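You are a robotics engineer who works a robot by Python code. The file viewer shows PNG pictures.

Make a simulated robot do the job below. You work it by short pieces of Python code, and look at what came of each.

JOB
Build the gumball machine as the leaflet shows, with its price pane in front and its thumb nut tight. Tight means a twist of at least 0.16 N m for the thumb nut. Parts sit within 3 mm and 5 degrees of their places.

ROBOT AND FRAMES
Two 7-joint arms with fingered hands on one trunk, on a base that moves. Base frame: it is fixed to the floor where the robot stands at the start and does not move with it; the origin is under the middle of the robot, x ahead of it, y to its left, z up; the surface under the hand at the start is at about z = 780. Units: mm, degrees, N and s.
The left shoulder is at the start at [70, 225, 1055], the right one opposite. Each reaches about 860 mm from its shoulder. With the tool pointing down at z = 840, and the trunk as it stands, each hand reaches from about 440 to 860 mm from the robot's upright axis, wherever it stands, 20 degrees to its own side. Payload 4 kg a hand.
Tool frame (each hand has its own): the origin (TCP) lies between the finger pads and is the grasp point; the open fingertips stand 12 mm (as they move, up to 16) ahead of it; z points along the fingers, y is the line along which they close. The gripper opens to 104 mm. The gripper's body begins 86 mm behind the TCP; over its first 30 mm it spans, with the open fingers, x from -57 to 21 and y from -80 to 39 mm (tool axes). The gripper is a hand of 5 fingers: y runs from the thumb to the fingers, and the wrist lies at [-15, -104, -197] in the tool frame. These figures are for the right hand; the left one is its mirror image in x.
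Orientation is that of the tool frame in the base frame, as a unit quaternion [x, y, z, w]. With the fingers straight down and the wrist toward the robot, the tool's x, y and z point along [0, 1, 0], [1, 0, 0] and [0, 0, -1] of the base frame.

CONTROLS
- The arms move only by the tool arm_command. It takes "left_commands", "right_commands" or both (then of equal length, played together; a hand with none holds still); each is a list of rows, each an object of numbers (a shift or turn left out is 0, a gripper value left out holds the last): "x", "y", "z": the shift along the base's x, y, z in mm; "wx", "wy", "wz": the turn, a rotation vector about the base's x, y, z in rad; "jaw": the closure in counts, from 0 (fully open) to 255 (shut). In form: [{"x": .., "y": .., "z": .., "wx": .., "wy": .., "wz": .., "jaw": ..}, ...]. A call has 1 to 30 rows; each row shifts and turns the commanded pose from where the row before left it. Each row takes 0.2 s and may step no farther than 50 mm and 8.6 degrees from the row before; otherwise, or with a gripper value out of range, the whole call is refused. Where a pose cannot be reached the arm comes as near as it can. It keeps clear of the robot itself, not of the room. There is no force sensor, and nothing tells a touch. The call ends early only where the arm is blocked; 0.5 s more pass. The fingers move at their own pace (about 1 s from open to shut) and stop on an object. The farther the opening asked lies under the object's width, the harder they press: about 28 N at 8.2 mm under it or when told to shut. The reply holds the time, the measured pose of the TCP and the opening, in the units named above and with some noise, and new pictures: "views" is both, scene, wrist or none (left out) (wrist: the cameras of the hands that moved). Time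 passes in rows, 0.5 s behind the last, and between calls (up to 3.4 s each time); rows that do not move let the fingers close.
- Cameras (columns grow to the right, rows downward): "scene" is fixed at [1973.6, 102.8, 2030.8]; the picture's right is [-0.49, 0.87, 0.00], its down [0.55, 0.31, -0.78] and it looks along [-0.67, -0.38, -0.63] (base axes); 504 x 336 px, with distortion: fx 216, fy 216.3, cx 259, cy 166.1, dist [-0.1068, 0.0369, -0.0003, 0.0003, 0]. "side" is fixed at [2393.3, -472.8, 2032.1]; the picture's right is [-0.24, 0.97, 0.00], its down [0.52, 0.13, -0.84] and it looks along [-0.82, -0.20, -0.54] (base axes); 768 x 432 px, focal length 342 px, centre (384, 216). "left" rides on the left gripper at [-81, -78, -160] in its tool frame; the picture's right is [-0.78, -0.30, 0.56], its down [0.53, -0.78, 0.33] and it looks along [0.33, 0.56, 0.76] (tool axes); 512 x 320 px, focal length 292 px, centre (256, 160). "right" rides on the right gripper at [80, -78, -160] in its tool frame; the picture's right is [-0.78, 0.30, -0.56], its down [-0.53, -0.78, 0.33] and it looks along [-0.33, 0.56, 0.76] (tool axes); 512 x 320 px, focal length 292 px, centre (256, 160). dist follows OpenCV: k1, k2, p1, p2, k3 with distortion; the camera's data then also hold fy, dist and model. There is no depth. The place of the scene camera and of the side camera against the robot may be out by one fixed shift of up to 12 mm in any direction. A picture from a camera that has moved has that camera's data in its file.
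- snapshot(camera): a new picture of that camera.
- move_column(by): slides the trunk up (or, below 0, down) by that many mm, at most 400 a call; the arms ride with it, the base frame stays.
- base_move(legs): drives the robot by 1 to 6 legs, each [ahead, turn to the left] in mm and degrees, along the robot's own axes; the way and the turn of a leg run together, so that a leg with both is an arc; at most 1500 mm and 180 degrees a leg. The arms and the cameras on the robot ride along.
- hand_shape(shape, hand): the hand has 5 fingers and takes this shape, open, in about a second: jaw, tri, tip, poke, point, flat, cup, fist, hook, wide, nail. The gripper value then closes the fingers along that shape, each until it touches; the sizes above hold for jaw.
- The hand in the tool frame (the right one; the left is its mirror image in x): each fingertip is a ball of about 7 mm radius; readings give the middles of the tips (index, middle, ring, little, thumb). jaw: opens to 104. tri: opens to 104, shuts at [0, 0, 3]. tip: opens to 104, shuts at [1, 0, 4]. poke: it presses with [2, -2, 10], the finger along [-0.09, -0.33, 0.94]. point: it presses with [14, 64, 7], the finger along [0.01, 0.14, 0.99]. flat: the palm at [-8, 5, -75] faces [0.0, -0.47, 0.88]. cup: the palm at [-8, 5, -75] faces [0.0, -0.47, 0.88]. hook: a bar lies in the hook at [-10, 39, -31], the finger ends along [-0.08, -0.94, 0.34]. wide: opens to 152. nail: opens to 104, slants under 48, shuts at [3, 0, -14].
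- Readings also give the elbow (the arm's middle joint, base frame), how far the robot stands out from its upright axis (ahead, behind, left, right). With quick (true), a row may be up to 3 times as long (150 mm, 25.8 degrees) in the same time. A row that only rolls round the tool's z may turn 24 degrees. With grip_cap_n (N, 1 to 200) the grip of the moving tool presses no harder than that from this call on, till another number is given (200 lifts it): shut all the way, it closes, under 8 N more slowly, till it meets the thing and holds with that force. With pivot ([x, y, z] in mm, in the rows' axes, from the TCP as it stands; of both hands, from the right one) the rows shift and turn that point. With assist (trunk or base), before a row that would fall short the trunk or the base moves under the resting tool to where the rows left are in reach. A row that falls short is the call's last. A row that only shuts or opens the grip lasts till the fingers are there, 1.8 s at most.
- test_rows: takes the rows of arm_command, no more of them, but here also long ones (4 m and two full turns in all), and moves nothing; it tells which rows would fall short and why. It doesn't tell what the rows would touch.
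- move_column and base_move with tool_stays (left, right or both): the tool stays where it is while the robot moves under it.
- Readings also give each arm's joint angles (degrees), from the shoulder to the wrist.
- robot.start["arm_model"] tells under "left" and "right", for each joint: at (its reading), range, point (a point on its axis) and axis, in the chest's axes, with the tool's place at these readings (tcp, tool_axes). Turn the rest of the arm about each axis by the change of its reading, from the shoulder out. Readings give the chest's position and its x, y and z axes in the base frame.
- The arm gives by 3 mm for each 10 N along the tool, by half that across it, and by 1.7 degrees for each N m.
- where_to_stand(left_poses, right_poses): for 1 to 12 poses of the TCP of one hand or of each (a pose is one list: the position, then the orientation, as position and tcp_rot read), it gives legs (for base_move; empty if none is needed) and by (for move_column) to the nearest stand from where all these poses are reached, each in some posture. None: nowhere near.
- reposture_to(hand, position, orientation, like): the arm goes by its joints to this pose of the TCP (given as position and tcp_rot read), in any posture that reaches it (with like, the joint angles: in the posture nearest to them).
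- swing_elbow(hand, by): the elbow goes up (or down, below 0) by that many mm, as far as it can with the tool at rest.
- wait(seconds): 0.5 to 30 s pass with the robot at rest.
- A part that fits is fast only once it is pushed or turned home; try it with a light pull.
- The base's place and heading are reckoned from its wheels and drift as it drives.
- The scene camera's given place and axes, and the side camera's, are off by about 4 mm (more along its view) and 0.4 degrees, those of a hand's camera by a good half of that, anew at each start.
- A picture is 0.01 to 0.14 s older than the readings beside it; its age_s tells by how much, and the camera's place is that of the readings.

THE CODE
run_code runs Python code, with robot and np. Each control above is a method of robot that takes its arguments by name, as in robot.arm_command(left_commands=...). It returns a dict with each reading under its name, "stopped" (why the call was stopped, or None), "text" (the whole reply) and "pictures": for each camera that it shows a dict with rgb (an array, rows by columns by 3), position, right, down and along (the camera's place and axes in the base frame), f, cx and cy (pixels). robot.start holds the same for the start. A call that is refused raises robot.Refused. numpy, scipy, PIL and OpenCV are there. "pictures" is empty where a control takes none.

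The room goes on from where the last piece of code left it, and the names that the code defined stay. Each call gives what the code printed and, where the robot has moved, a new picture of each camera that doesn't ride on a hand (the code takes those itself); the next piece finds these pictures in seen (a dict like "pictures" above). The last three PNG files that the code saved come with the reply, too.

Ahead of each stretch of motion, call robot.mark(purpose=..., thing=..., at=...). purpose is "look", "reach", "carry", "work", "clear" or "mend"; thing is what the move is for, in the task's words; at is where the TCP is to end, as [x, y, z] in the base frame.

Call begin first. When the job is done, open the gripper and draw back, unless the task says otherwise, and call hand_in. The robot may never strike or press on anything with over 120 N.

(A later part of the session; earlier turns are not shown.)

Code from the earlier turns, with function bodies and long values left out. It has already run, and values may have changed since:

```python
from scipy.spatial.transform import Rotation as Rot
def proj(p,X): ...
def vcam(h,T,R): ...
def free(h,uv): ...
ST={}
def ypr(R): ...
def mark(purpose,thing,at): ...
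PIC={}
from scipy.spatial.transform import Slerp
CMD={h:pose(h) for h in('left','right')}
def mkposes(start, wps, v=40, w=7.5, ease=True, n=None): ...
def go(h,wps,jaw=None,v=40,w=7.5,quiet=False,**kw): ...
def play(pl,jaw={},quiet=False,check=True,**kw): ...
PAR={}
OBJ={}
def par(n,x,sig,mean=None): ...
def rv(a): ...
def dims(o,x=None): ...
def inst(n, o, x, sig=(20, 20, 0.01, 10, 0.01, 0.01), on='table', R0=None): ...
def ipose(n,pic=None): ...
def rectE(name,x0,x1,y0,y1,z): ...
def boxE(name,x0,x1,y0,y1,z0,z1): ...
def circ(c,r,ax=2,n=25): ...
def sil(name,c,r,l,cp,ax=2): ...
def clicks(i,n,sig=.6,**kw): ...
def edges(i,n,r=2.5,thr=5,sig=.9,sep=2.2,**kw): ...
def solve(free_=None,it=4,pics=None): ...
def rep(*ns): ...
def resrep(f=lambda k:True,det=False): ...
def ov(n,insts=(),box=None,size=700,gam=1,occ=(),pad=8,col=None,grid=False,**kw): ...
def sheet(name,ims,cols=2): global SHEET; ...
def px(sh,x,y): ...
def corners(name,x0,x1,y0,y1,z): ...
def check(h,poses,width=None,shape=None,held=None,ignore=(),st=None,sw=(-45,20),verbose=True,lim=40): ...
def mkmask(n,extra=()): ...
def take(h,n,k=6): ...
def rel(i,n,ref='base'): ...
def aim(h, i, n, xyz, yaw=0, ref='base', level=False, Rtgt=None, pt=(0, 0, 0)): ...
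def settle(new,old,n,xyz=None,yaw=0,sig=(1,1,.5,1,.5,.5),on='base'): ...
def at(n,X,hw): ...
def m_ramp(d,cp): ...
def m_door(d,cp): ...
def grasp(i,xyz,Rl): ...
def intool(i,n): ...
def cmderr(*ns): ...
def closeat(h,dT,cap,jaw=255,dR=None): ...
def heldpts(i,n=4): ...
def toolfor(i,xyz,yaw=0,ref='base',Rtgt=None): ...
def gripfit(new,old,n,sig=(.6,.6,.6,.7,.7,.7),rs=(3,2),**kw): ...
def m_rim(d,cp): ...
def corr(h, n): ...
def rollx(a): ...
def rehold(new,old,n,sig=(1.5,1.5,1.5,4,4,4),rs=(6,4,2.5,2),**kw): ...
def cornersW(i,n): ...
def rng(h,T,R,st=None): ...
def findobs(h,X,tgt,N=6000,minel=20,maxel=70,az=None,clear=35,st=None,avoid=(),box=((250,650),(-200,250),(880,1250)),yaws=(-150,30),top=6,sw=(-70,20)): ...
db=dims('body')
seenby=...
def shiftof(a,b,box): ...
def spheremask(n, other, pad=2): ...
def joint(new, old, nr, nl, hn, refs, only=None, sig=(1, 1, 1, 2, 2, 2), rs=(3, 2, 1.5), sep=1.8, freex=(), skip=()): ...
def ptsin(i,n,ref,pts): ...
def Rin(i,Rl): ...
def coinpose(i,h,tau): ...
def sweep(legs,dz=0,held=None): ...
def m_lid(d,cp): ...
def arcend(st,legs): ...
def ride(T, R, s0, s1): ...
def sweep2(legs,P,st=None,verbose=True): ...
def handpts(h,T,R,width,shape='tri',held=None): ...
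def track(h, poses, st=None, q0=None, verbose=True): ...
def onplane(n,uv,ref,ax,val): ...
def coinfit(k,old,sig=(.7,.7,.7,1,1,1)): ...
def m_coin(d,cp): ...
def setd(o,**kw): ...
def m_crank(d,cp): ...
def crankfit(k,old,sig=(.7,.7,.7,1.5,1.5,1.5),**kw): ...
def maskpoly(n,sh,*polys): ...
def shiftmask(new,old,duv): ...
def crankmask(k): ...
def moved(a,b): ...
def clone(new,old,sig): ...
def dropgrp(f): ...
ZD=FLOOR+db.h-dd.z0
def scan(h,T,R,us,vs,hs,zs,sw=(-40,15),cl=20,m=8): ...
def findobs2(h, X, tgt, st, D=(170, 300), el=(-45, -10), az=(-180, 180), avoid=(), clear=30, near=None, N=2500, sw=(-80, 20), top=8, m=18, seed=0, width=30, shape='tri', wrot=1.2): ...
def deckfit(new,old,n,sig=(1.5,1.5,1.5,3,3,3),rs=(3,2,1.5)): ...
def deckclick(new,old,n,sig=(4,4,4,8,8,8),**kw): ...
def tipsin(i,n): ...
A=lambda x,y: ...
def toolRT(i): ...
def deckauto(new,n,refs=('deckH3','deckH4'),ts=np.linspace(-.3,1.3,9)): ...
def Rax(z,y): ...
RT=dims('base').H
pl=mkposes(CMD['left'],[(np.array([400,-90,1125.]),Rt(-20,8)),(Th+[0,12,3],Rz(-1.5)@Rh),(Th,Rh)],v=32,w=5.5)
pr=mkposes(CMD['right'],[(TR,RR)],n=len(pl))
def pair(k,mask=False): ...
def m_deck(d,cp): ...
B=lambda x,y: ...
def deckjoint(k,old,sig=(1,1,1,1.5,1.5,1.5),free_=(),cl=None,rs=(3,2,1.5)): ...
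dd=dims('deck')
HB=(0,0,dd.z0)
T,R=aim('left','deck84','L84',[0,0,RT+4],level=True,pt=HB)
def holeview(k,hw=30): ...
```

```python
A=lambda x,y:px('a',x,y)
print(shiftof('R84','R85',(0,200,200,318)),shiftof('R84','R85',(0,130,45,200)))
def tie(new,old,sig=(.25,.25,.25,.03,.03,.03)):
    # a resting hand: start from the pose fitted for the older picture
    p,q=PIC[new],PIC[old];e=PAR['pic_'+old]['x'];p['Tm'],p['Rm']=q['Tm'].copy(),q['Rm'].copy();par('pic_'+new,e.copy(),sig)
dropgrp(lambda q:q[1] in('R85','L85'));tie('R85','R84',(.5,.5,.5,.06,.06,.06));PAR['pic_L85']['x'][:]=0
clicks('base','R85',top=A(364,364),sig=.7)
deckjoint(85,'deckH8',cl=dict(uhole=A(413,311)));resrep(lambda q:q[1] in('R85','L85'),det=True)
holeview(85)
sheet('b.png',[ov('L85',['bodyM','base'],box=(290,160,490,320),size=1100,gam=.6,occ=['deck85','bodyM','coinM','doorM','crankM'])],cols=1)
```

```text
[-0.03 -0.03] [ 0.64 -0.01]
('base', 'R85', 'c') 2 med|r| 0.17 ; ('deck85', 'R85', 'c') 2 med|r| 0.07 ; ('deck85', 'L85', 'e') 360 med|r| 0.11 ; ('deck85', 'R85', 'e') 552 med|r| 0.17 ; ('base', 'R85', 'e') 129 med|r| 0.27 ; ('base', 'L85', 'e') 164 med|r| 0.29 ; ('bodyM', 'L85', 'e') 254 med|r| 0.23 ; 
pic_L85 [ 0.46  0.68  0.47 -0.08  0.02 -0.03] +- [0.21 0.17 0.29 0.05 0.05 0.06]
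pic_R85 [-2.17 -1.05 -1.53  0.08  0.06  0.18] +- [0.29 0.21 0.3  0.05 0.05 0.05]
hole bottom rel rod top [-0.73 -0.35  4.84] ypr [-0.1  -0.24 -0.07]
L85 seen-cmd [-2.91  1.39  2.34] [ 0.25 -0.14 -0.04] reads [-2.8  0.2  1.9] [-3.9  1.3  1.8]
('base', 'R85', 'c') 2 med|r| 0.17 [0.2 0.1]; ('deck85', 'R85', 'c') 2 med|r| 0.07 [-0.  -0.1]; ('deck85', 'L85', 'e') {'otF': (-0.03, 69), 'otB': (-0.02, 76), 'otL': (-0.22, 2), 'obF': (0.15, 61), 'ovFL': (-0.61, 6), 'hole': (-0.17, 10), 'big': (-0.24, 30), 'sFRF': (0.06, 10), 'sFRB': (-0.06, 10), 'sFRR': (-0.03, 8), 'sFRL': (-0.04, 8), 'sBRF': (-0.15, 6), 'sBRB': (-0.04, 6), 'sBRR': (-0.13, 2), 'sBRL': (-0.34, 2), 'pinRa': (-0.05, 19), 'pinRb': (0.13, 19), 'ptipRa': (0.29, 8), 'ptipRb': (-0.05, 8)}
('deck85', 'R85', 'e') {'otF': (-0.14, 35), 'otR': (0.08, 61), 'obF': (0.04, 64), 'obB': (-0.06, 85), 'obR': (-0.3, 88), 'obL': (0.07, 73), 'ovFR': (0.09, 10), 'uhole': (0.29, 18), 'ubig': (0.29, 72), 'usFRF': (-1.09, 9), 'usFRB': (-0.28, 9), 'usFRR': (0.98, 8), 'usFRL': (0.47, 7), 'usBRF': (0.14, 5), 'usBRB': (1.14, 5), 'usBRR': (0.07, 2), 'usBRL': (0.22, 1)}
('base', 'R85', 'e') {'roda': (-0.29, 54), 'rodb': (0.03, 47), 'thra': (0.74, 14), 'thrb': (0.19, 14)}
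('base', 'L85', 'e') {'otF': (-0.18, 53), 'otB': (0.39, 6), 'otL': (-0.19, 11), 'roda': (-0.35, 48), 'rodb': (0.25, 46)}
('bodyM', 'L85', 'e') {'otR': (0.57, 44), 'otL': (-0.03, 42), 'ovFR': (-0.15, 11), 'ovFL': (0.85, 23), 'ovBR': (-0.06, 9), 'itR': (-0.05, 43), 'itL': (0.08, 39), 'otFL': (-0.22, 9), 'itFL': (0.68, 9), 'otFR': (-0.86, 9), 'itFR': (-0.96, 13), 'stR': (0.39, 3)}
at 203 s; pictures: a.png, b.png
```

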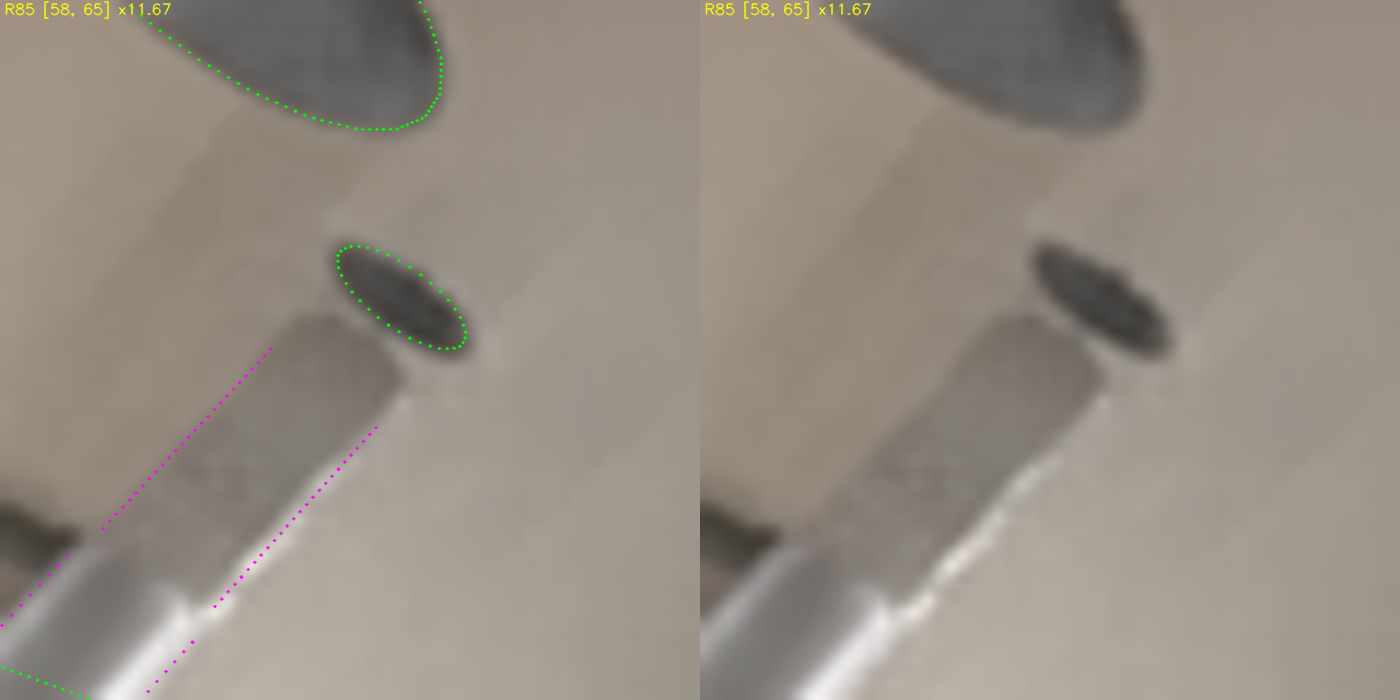

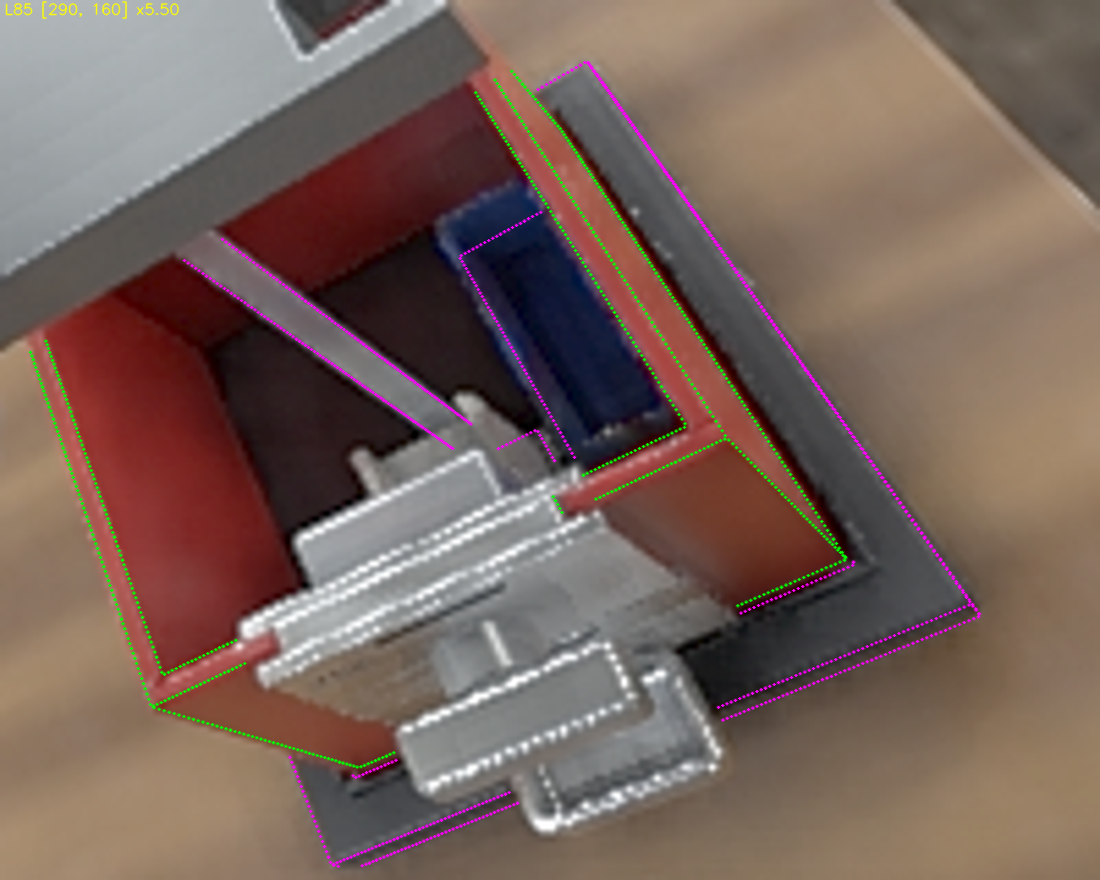

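```python
T,R=aim('left','deck85','L85',[-.1,0,RT-5.5],level=True,pt=HB);print(T-CMD['left'][0],ypr(R))
play({'left':[(T+[0,0,7.5],R),(T+[0,0,4.5],R),(T+[0,0,2.2],R),(T,R)]})
pair(86);tie('R86','R85');deckauto('deckH9','L86',ts=(0.1,.4,.65,.9));deckjoint(86,'deckH9');holeview(86)
```

```text
[  0.68   0.21 -10.1 ] [-2.43  8.68  1.25]
EXTRA {"left joints allow a turn about the tool's z of": [220.0, -70.0]}
left at [ 391.8 -223.5 1078.7] ypr [-2.7  8.6  1.6] err [-2.7 -0.7  2.9] [ 0.3  0.  -0.2] w 24.1 q [75, -1, -91, 99, 31, -108, 103] elb [ 370   83 1250] {'cam': 211, 'wrist': 105, 'fore': 193, 'leaf': 183} n 4 t 204.8
score 354 TCP in part [-60.29  -0.99  18.59] [-0.33  8.79  1.56]
tips in part [array([-38.7,  -0.8,  17.5]), array([-80.1,  -0.8,  13.2])] world tilt [-0.2  0.2 -0. ]
('deck86', 'L86', 'e') 360 med|r| 0.09 ; ('deck86', 'R86', 'e') 577 med|r| 0.19 ; ('base', 'R86', 'e') 149 med|r| 0.29 ; ('base', 'L86', 'e') 162 med|r| 0.29 ; ('bodyM', 'L86', 'e') 242 med|r| 0.27 ; 
pic_L86 [-0.36  0.78  0.07 -0.07 -0.07 -0.02] +- [0.19 0.15 0.26 0.05 0.05 0.06]
pic_R86 [-2.16 -1.18 -1.52  0.08  0.07  0.18] +- [0.18 0.14 0.22 0.03 0.03 0.03]
hole bottom rel rod top [-0.04 -0.85 -4.96] ypr [-0.13  0.2   0.04]
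L86 seen-cmd [-2.86  0.69  3.16] [ 0.23  0.01 -0.2 ] reads [-2.7 -0.7  2.9] [-2.3  0.5  3.2]
at 205 s; pictures: scene, side, a.png
```

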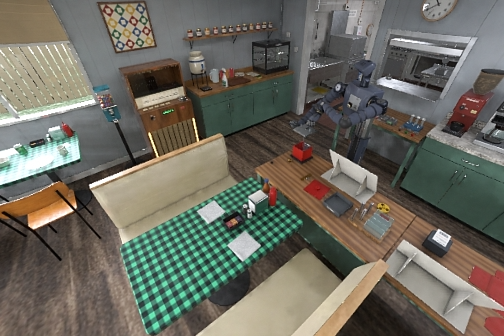

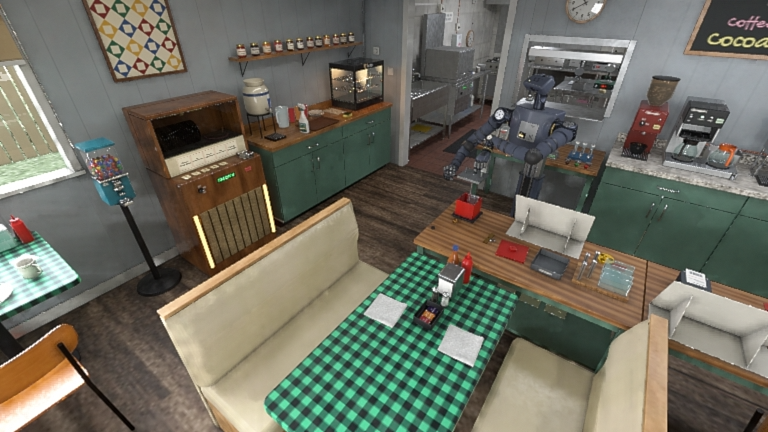

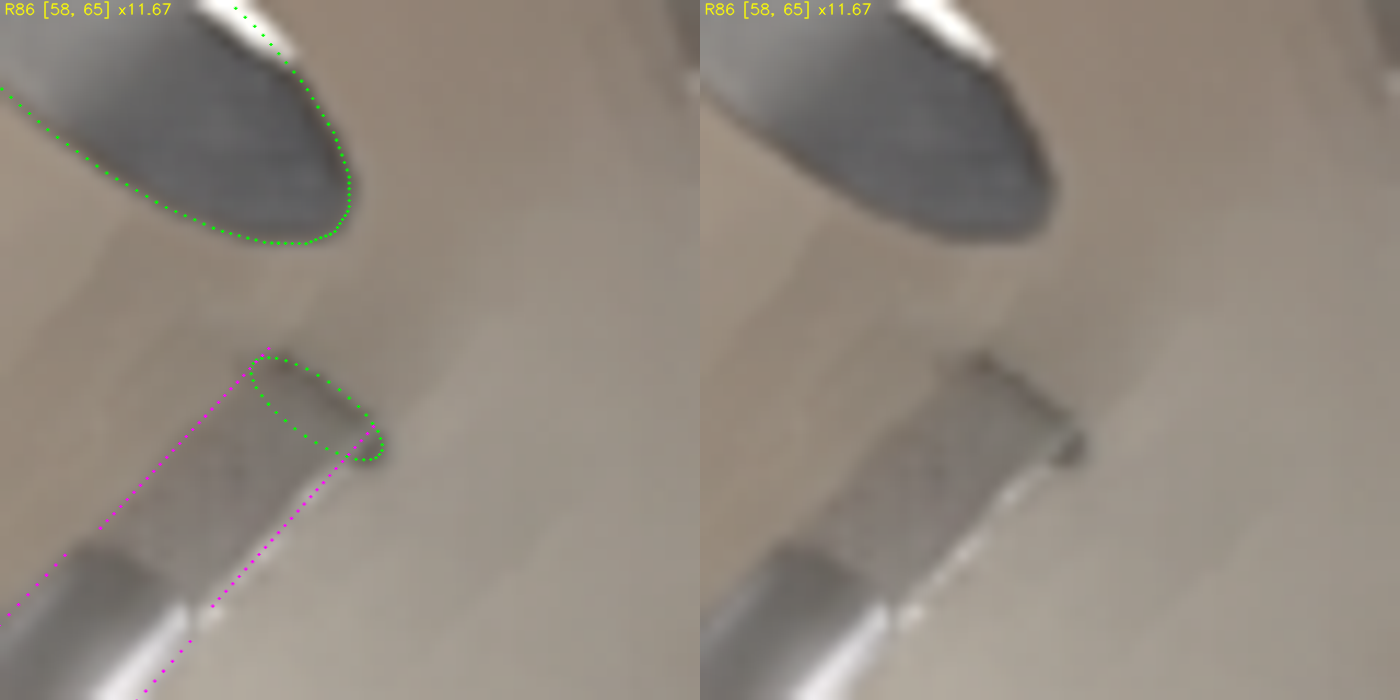

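```python
T,R=aim('left','deck86','L86',[0,-.1,RT-36],level=True,pt=HB);print(T-CMD['left'][0],ypr(R))
go('left',[(T+[0,0,24],R),(T,R)],v=7)
pair(87);tie('R87','R86');deckauto('deckH10','L87',ts=(0.1,.4,.65,.9));deckjoint(87,'deckH10')
sheet('a.png',[ov('R87',['deck87','base'],box=(0,20,240,260),size=800,gam=.6,occ=['deck87']),ov('L87',['deck87'],box=(170,40,400,270),size=800,gam=.6)],cols=2)
```

```text
[  0.05   0.63 -31.23] [-2.29  8.88  1.21]
EXTRA {"left joints allow a turn about the tool's z of": [210.0, -70.0]}
left at [ 394.8 -222.6 1052.2] ypr [-2.   9.6  0.9] err [ 0.3 -0.4  7.7] [-0.4 -0.7  0.2] w 26.0 q [72, -1, -94, 98, 28, -105, 105] elb [ 364   90 1240] {'cam': 194, 'wrist': 88, 'fore': 178, 'leaf': 177} n 6 t 206.2
score 112 TCP in part [-57.8   -0.47  15.49] [0.73 9.02 2.15]
tips in part [array([-37.6,  -1.2,  15.9]), array([-77.8,   0.9,   9.6])] world tilt [-0.9 -0.6 -1.2]
('deck87', 'L87', 'e') 210 med|r| 0.45 ; ('deck87', 'R87', 'e') 272 med|r| 0.75 ; ('base', 'R87', 'e') 111 med|r| 0.18 ; ('base', 'L87', 'e') 159 med|r| 0.39 ; ('bodyM', 'L87', 'e') 225 med|r| 0.40 ; 
pic_L87 [0.29 0.49 0.68 0.16 0.09 0.03] +- [0.22 0.15 0.29 0.05 0.06 0.06]
pic_R87 [-1.75 -1.68 -1.61  0.08  0.06  0.16] +- [0.19 0.15 0.23 0.03 0.03 0.03]
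hole bottom rel rod top [  0.55  -1.96 -28.04] ypr [-0.88 -0.9  -1.12]
L87 seen-cmd [-0.48  0.22  7.9 ] [-0.17 -0.64  0.18] reads [ 0.3 -0.4  7.7] [-1.9 -0.2  6.8]
at 206 s; pictures: scene, side, a.png
```

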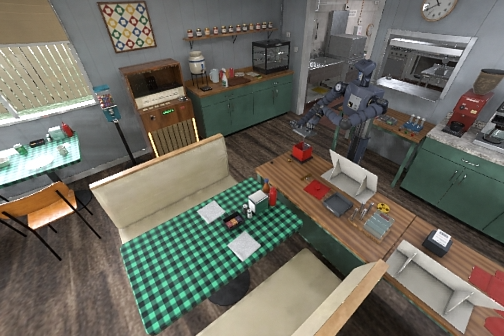

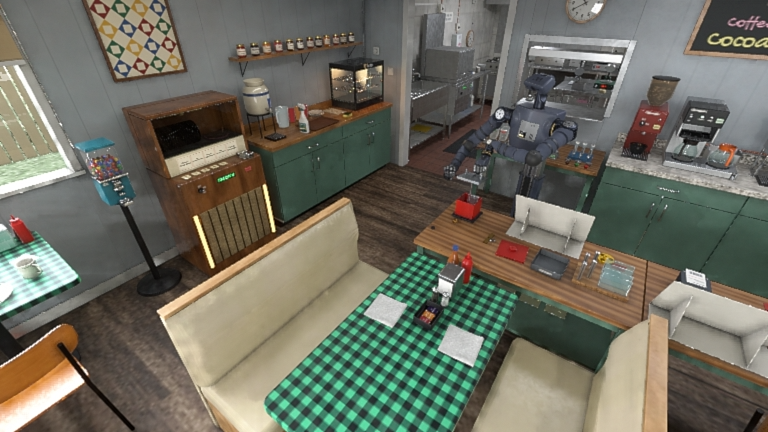

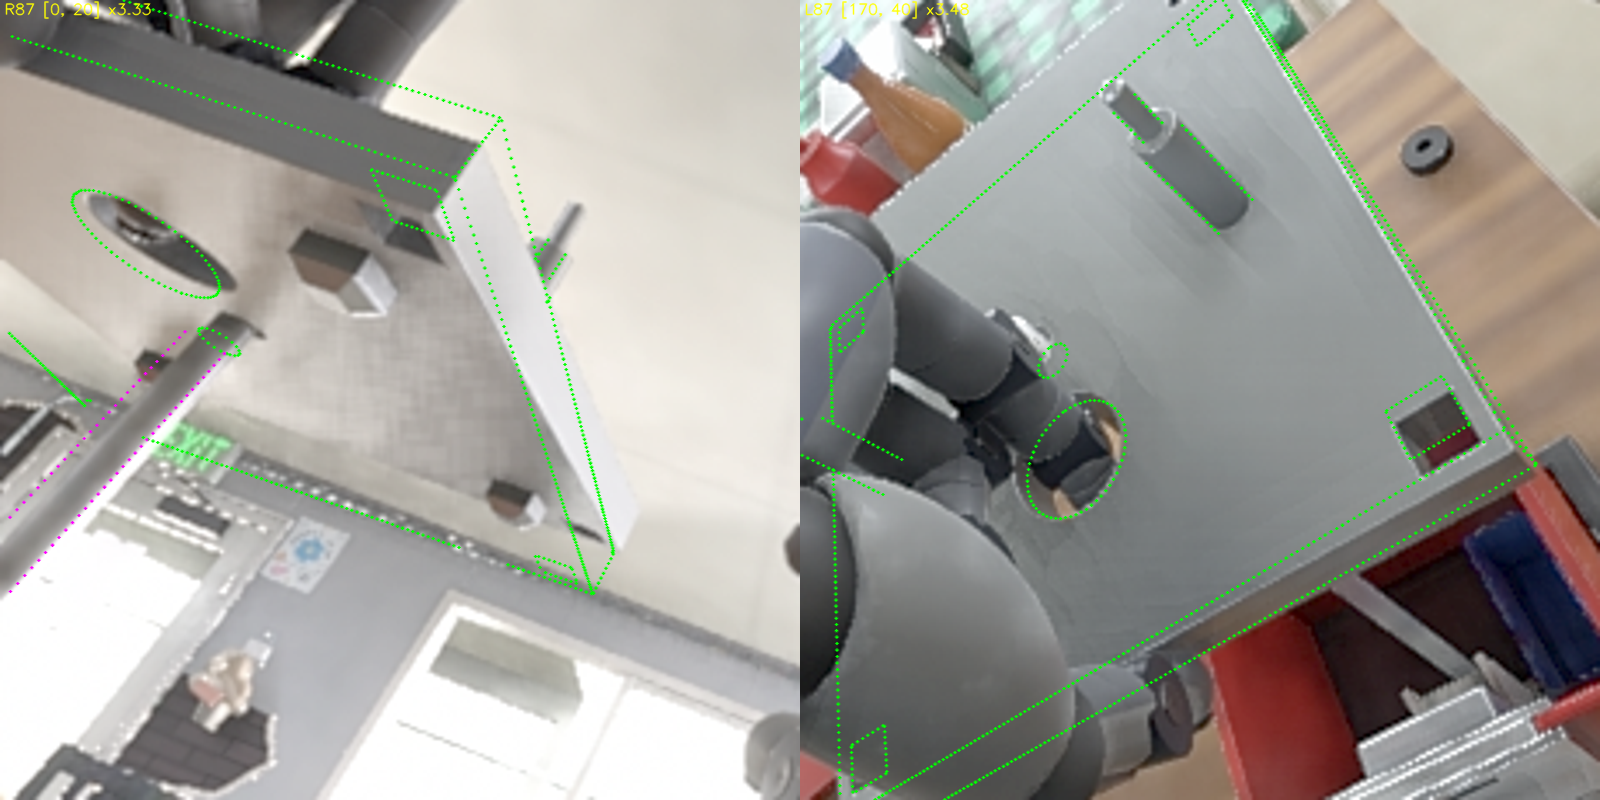

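```python
A=lambda x,y:px('a',x,y)
dropgrp(lambda q:q[1] in('R87','L87'));tie('R87','R86');PAR['pic_L87']['x'][:]=0
T,R=toolRT('deckH9');inst('deck87','deck',[*T,0,0,0],(6,6,6,12,12,12),on='@L87',R0=R)
clicks('deck87','R87',bFR=A(437,213),tFR=A(481,144),bBR=A(614,553),tBR=A(640,502),ubig=A(163,240),tipR=A(576,207))
clicks('deck87','L87',tFR=A(1513,451),sFR=A(1437,431),tipR=A(1114,93))
solve(['p_deck87','pic_L87'],it=5);inst('tmp','deck',[*toolRT('deck87')[0],0,0,0],(1,1,1,1,1,1),on='tool',R0=toolRT('deck87')[1])
deckjoint(87,'tmp');print(intool('deck87','L87'));tipsin('deck87','L87');print(ST['left_fingertips'])
sheet('a.png',[ov('R87',['deck87','base'],box=(0,20,240,260),size=800,gam=.6,occ=['deck87']),ov('L87',['deck87','base'],box=(200,100,300,200),size=800,gam=.6,only=('hole','thr','big','rod'))],cols=2)
```

```text
('deck87', 'L87', 'e') 356 med|r| 0.19 ; ('deck87', 'R87', 'e') 569 med|r| 0.21 ; ('base', 'R87', 'e') 120 med|r| 0.23 ; ('base', 'L87', 'e') 159 med|r| 0.40 ; ('bodyM', 'L87', 'e') 222 med|r| 0.38 ; 
pic_L87 [0.84 0.   0.24 0.32 0.19 0.07] +- [0.17 0.14 0.25 0.05 0.05 0.06]
pic_R87 [-1.59 -1.48 -1.38  0.08  0.05  0.14] +- [0.18 0.14 0.21 0.03 0.03 0.03]
hole bottom rel rod top [  2.    -2.49 -21.46] ypr [-1.46 -8.58  0.66]
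L87 seen-cmd [ 0.07 -0.27  7.47] [-0.01 -0.54  0.21] reads [ 0.3 -0.4  7.7] [-1.9 -0.2  6.8]
(array([-58.43,  -0.8 ,  16.93]), array([1.49, 0.83, 0.79]))
tips in part [array([-38.4,  -1.3,  14.5]), array([-79.1,   0.2,  13.9])] world tilt [-1.5 -8.6  0.7]
[[-1.1, 20.0, 2.7], [9.3, -2.1, -58.5], [24.8, -4.1, -65.5], [38.1, -5.2, -71.2], [1.5, -20.7, 2.7]]
at 206 s; pictures: a.png
```

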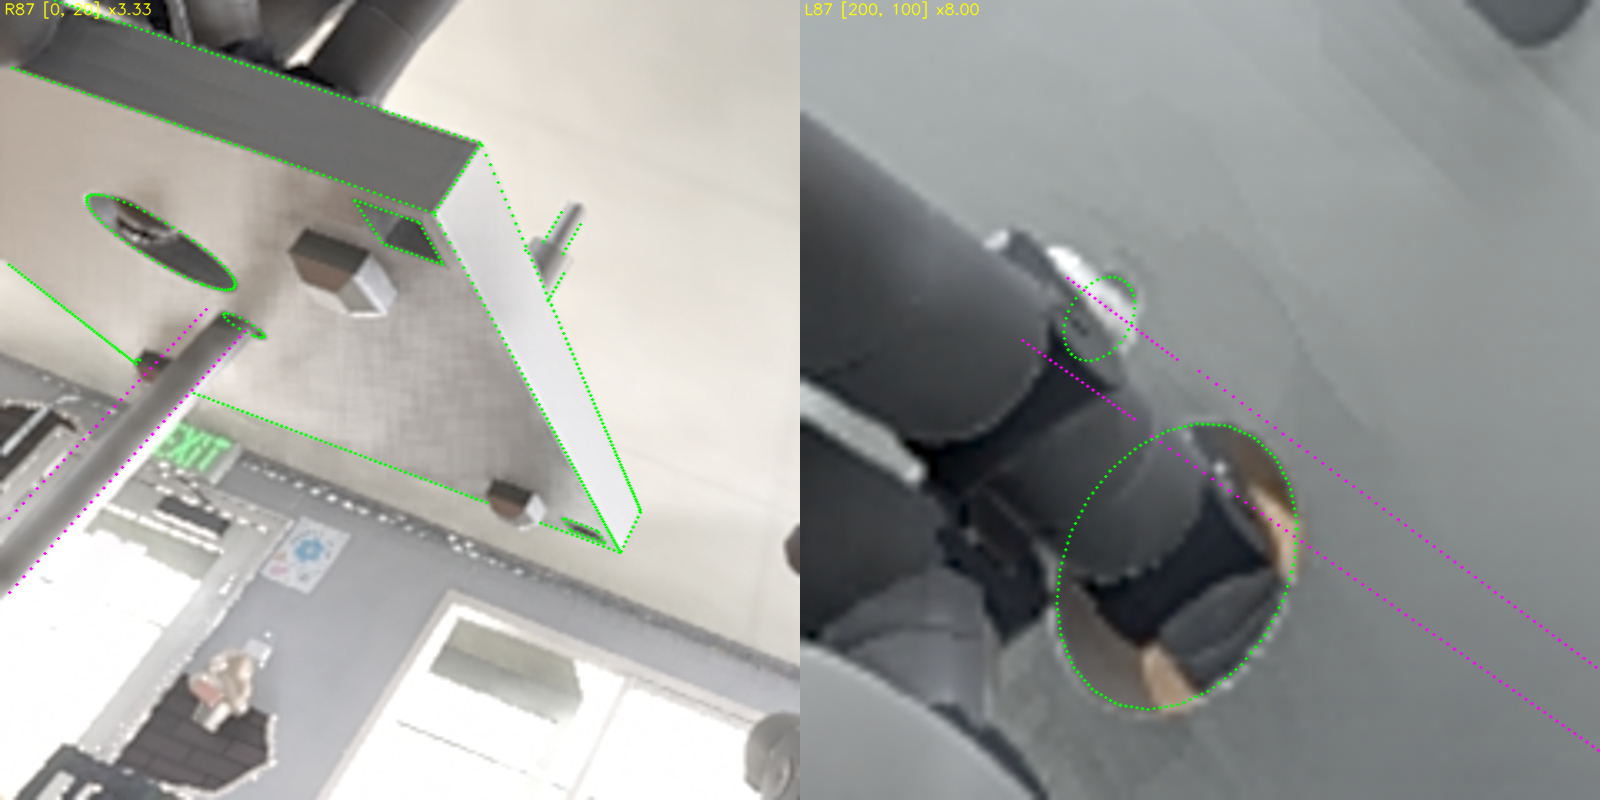

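```python
T,R=CMD['left'];mark('mend','deck',T+[0,0,18])
go('left',[(T+[0,0,18],R)],v=7)
pair(88);tie('R88','R86');deckauto('deckH10','L88',refs=('deckH9','deck87'),ts=(-.1,.1,.3,.5,.7,.9));deckjoint(88,'deckH10');holeview(88)
print(shiftof('R86','R88',(0,130,45,200)),shiftof('R86','R88',(0,200,200,318)))
```

```text
EXTRA {"left joints allow a turn about the tool's z of": [220.0, -70.0]}
left at [ 390.  -222.6 1062.8] ypr [-2.2  8.8  1.3] err [-4.5 -0.4  0.3] [0.1 0.1 0.1] w 24.1 q [73, -1, -92, 99, 29, -107, 104] elb [ 363   84 1245] {'cam': 203, 'wrist': 97, 'fore': 186, 'leaf': 181} n 4 t 207.3
score 333 TCP in part [-60.03  -1.21  19.07] [0.16 9.48 1.83]
tips in part [array([-39.1,  -1.3,  18.7]), array([-78.9,  -1.1,  12.9])] world tilt [-0.5  0.8 -0.5]
('deck88', 'L88', 'e') 355 med|r| 0.10 ; ('deck88', 'R88', 'e') 585 med|r| 0.26 ; ('base', 'R88', 'e') 127 med|r| 0.22 ; ('base', 'L88', 'e') 156 med|r| 0.28 ; ('bodyM', 'L88', 'e') 212 med|r| 0.33 ; 
pic_L88 [ 0.02  0.7   0.07 -0.01 -0.05 -0.09] +- [0.19 0.15 0.26 0.05 0.05 0.06]
pic_R88 [-1.82 -1.35 -1.31  0.09  0.06  0.17] +- [0.18 0.14 0.21 0.03 0.03 0.03]
hole bottom rel rod top [ -1.75  -1.05 -21.51] ypr [-0.54  1.   -0.43]
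L88 seen-cmd [-3.78  0.25  0.49] [ 0.08  0.14 -0.15] reads [-4.5 -0.4  0.3] [-3.1 -0.5  0.6]
[-0.62 -0.18] [ 0.2 -0.3]
at 207 s; pictures: scene, side, a.png
```

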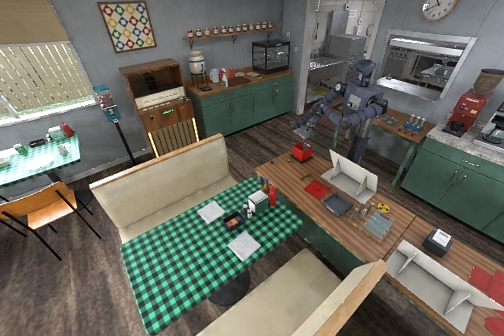

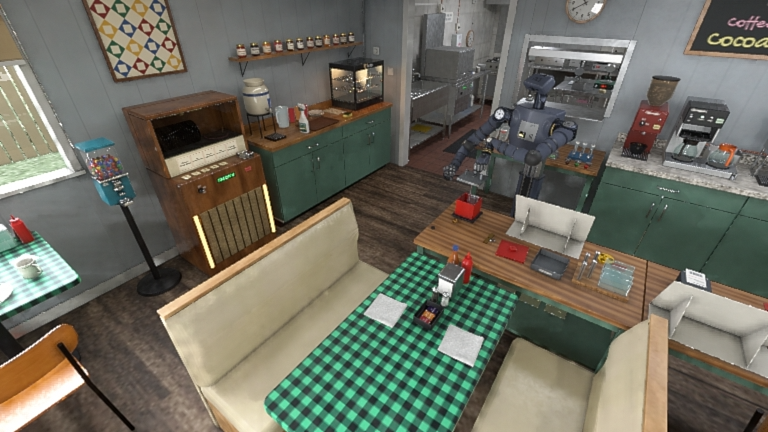

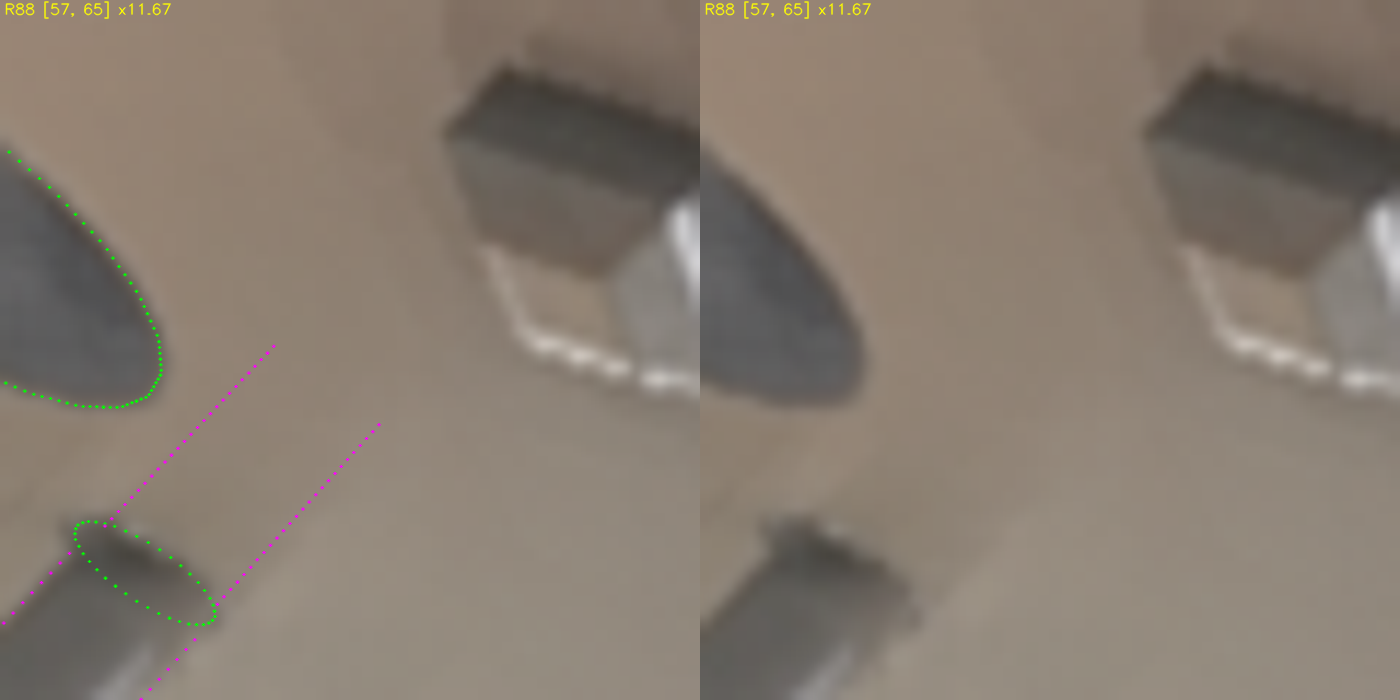

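```python
T,R=CMD['left'];R2=rv([.3,-.7,0])@R
mark('carry','deck',toolfor('deckH10',[0,0,ZD])[0])
play({'left':[(T+[1.0,.5,-.5],R2),(T+[.8,.5,-2.5],R2),(T+[.5,.4,-5.5],R2)]})
pair(89);tie('R89','R88');deckauto('deckH11','L89',refs=('deckH9','deck87'),ts=(-.1,.1,.3,.5,.7));deckjoint(89,'deckH11')
def holeview(k,hw=30,dz=-15):
    n='R%d'%k;X=ipose('base')[0]+[0,0,RT+dz]
    sheet('a.png',[ov(n,['deck%d'%k,'base'],box=at(n,X,hw),size=700,gam=.6),ov(n,[],box=at(n,X,hw),size=700,gam=.6)],cols=2)
holeview(89,22,-22)
```

```text
EXTRA {"left joints allow a turn about the tool's z of": [220.0, -70.0]}
left at [ 391.6 -222.3 1059.9] ypr [-2.6  9.2  1.8] err [-3.4 -0.5  2.9] [ 0.3  0.3 -0.2] w 24.1 q [72, -1, -93, 98, 28, -107, 104] elb [ 364   83 1241] {'cam': 201, 'wrist': 95, 'fore': 183, 'leaf': 178} n 3 t 208.2
score 343 TCP in part [-59.62  -1.15  18.88] [0.16 8.86 1.58]
tips in part [array([-38.7,  -1.3,  18.3]), array([-78.5,  -1. ,  12.9])] world tilt [-0.6 -0.4  0.2]
('deck89', 'L89', 'e') 358 med|r| 0.10 ; ('deck89', 'R89', 'e') 590 med|r| 0.27 ; ('base', 'R89', 'e') 117 med|r| 0.24 ; ('base', 'L89', 'e') 158 med|r| 0.33 ; ('bodyM', 'L89', 'e') 229 med|r| 0.31 ; 
pic_L89 [ 0.1   0.62 -0.16 -0.04 -0.01  0.01] +- [0.18 0.14 0.25 0.05 0.05 0.06]
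pic_R89 [-1.97 -1.07 -1.12  0.1   0.06  0.18] +- [0.18 0.14 0.21 0.03 0.03 0.03]
hole bottom rel rod top [ -1.2   -0.32 -23.64] ypr [-0.49 -0.23  0.3 ]
L89 seen-cmd [-3.79  0.42  2.8 ] [ 0.23  0.31 -0.18] reads [-3.4 -0.5  2.9] [-4.4  0.1  3. ]
at 208 s; pictures: scene, side, a.png
```

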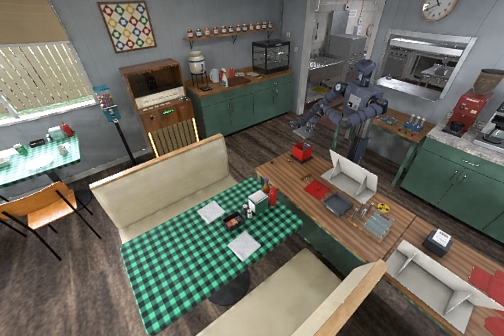

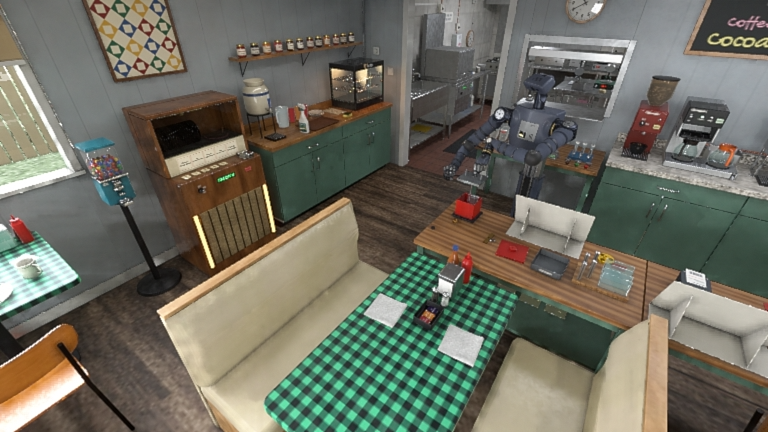

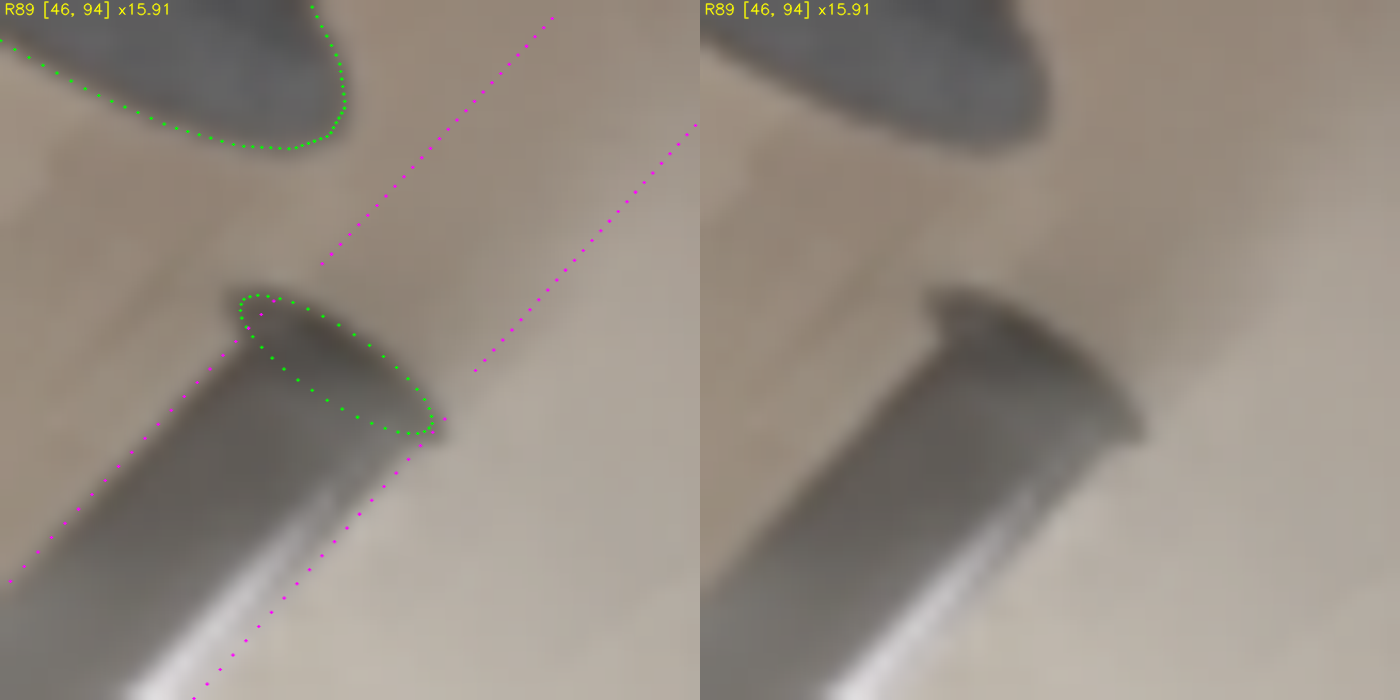

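```python
T,R=CMD['left']
go('left',[(T+[.3,0,-8],R)],v=4)
pair(90);tie('R90','R89');deckauto('deckH12','L90',refs=('deckH9','deck87'),ts=(-.1,.1,.3,.5,.7));deckjoint(90,'deckH12')
sheet('a.png',[ov('R90',['deck90','base'],box=(0,20,240,260),size=800,gam=.6,occ=['deck90']),ov('L90',['deck90','base'],box=(190,90,310,210),size=800,gam=.6,only=('hole','thr','big'))],cols=2)
```

```text
EXTRA {"left joints allow a turn about the tool's z of": [220.0, -70.0]}
left at [ 392.2 -221.3 1051.7] ypr [-2.6  9.4  1.7] err [-3.1  0.5  2.7] [ 0.2  0.1 -0.3] w 24.4 q [72, -1, -94, 98, 28, -106, 105] elb [ 365   85 1240] {'cam': 196, 'wrist': 90, 'fore': 179, 'leaf': 176} n 4 t 209.5
score 343 TCP in part [-59.55  -1.12  19.11] [0.32 8.91 1.54]
tips in part [array([-39.3,  -1. ,  17.8]), array([-79.5,  -1.8,  13.3])] world tilt [-0.8 -0.6  0.2]
('deck90', 'L90', 'e') 357 med|r| 0.09 ; ('deck90', 'R90', 'e') 586 med|r| 0.24 ; ('base', 'R90', 'e') 102 med|r| 0.29 ; ('base', 'L90', 'e') 159 med|r| 0.36 ; ('bodyM', 'L90', 'e') 229 med|r| 0.37 ; 
pic_L90 [ 0.32  1.42  0.24 -0.03 -0.02  0.05] +- [0.17 0.14 0.25 0.05 0.05 0.06]
pic_R90 [-1.99 -1.04 -0.98  0.11  0.05  0.18] +- [0.18 0.14 0.21 0.03 0.03 0.03]
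hole bottom rel rod top [  0.48   0.59 -31.59] ypr [-0.61 -0.44  0.34]
L90 seen-cmd [-2.26  1.41  2.77] [ 0.22  0.04 -0.18] reads [-3.1  0.5  2.7] [-2.  -0.5  2.4]
at 209 s; pictures: scene, side, a.png
```

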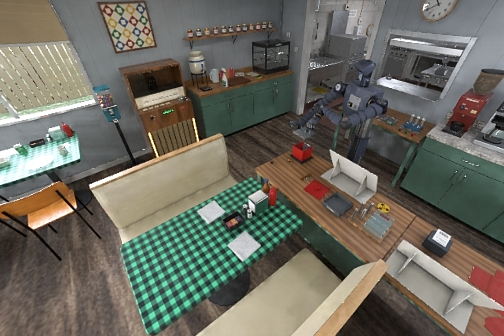

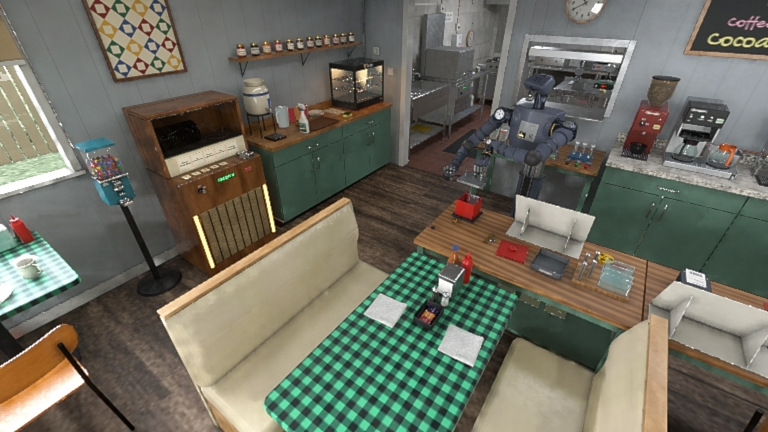

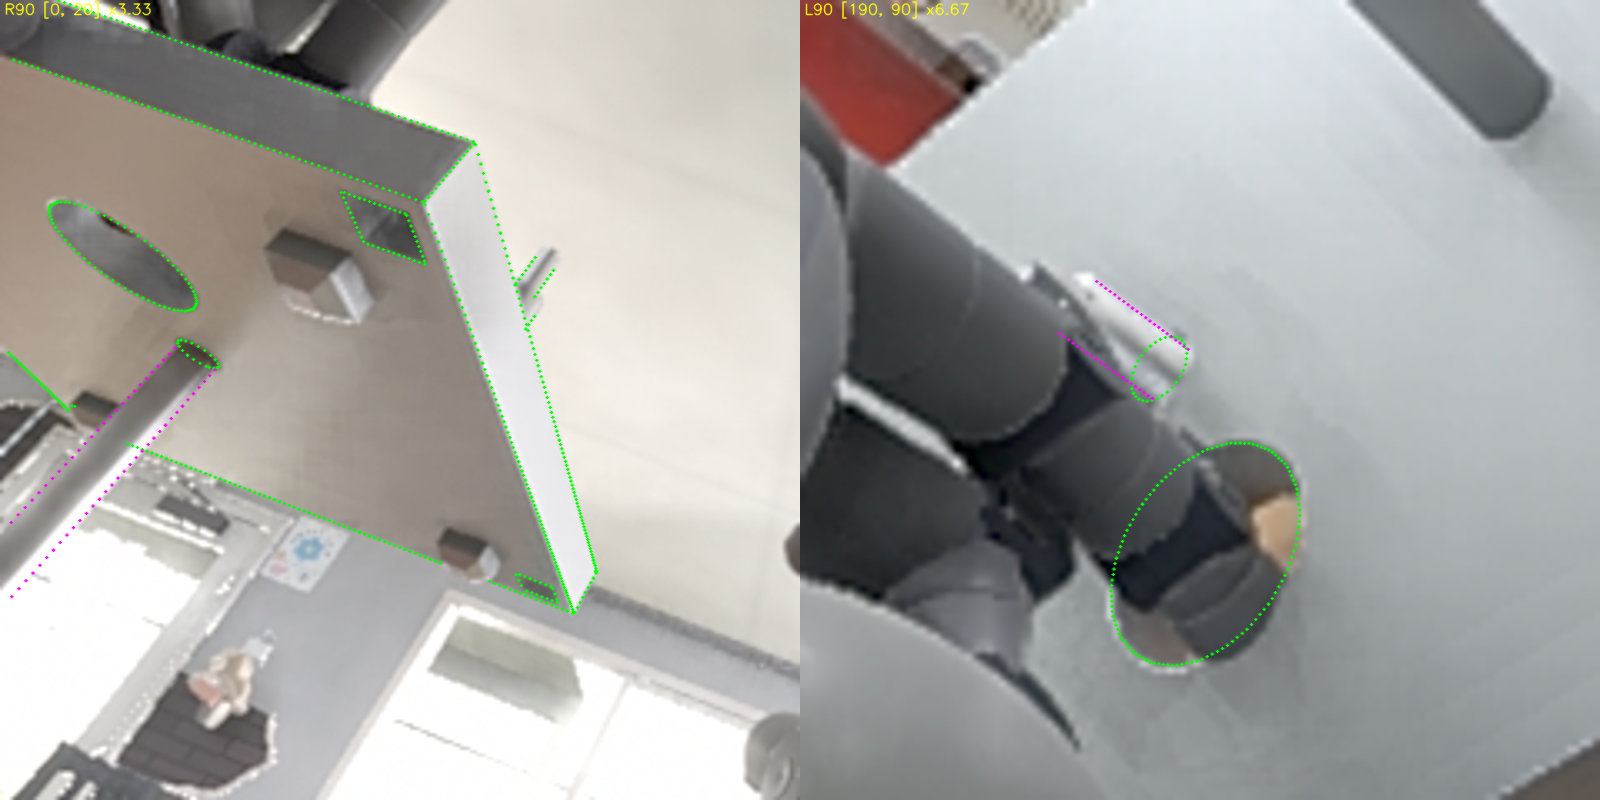

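```python
ZD=ipose('bodyM')[0][2]-ipose('base')[0][2]+db.h-dd.z0;print(ZD)
Tb,Rb=ipose('base');XR=np.array([[a*62,b*62,ZD+dd.z0] for a,b in((-1,1),(-1,-1),(1,-1))]+[[0,0,ZD+30]])@Rb.T+Tb
for TR,z in(([450,-372,930.],[.9,.43,-.06]),([440,-378,925.],[.84,.52,-.16]),([430,-385,920.],[.80,.55,-.25])):
    RR=Rax(z,[0,0,1]);c=vcam('right',np.array(TR),RR);print(c['position'].round(),proj(c,XR).round().tolist(),free('right',proj(c,XR)),rng('right',TR,RR))
    check('right',[(np.array(TR),RR)],sw=(-100,20),lim=80)
```

```text
116.6800795262983
[ 267. -370.  862.] [[-169.0, 59.0], [64.0, 148.0], [131.0, 229.0], [44.0, 140.0]] [ 0. 64. 90. 44.] sw -122..57 best 19 at -85 q=[25, 10, 14, 22, 138, -93, -140]
check 1 {'hand-table': (72, 0, 1), 'hand-bodyM': (78, 0, 11), 'arm-table': (64, 0, '')}
[ 253. -399.  874.] [[-96.0, 86.0], [69.0, 154.0], [148.0, 220.0], [69.0, 143.0]] [ 0.  69.  86.8 69. ] sw -127..52 best 24 at -74 q=[23, 14, 8, 27, 138, -90, -133]
check 1 {}
[ 241. -417.  885.] [[-55.0, 89.0], [79.0, 151.0], [159.0, 208.0], [86.0, 137.0]] [ 0.  79.  87.6 87. ] sw -125..54 best 28 at -72 q=[20, 16, 9, 34, 133, -87, -128]
check 1 {}
at 209 s; pictures: none, as the robot has not moved
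```

```python
TR,RR=np.array([410,-390,930.]),Rax([.80,.55,-.25],[0,0,1])
T,R=aim('left','deck90','L90',[-.3,-.1,RT-85],level=True,pt=HB);print(T-CMD['left'][0])
pl=mkposes(CMD['left'],[(T+[0,0,46],R),(T,R)],v=13)
sl=Slerp([0,1],Rot.from_matrix([CMD['right'][1],RR]));pr=mkposes(CMD['right'],[((CMD['right'][0]+TR)/2,sl(.5).as_matrix())],n=len(pl))
play({'left':pl,'right':pr})
pair(91);deckauto('deckH13','L91',refs=('deckH9','deck87'),ts=(-.1,.1,.3,.5,.7));deckjoint(91,'deckH13',rs=(4,3,2))
sheet('a.png',[ov('R91',['deck91','base'],box=(0,20,260,280),size=800,gam=.6,occ=['deck91']),ov('L91',['deck91','base'],box=(130,20,400,290),size=800,gam=.6,occ=['deck91'])],cols=2)
```

```text
[ -0.74  -1.22 -52.96]
EXTRA {"left joints allow a turn about the tool's z of": [90.0, -60.0], "right joints allow a turn about the tool's z of": [80.0, -210.0]}
left at [ 393.3 -224.3  995.7] ypr [-1.7  9.3  1.3] err [-1.3 -1.3 -0.4] [ 0.1 -0.2  0. ] w 24.4 q [68, -2, -98, 93, 24, -101, 108] elb [ 355   83 1212] {'cam': 170, 'wrist': 71, 'fore': 152, 'leaf': 158} n 6 t 211.3
right at [ 428.1 -376.9  981.4] ypr [30.5 81.1 -0.4] err [-4.4  2.1  1.4] [ 0.2 -0.   0. ] w 26.5 q [17, 38, -42, 58, 16, 70, 31] elb [   3 -458 1090] {'cam': 256, 'wrist': 216, 'fore': 288, 'leaf': 521} n 6 t 211.3
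score 344 TCP in part [-59.6   -1.03  19.07] [0.08 9.19 1.4 ]
tips in part [array([-39.3,  -1. ,  17.9]), array([-78.9,  -1.1,  12.4])] world tilt [ 0.4 -0.1 -0.1]
('deck91', 'L91', 'e') 359 med|r| 0.09 ; ('deck91', 'R91', 'e') 505 med|r| 0.15 ; ('base', 'R91', 'e') 162 med|r| 0.51 ; ('base', 'L91', 'e') 151 med|r| 0.29 ; ('bodyM', 'L91', 'e') 157 med|r| 0.73 ; ('bodyM', 'R91', 'e') 43 med|r| 0.14 ; 
pic_L91 [ 0.03  1.48  1.06 -0.04  0.   -0.01] +- [0.17 0.12 0.26 0.05 0.05 0.06]
pic_R91 [-1.05 -0.63 -0.63  0.01  0.05  0.08] +- [0.31 0.21 0.18 0.06 0.07 0.07]
hole bottom rel rod top [  0.71  -0.1  -86.44] ypr [ 0.4  -0.03 -0.03]
L91 seen-cmd [-1.5   0.99  1.53] [ 0.07 -0.18  0.03] reads [-1.3 -1.3 -0.4] [-1.8  0.3  1.3]
at 211 s; pictures: scene, side, a.png
```

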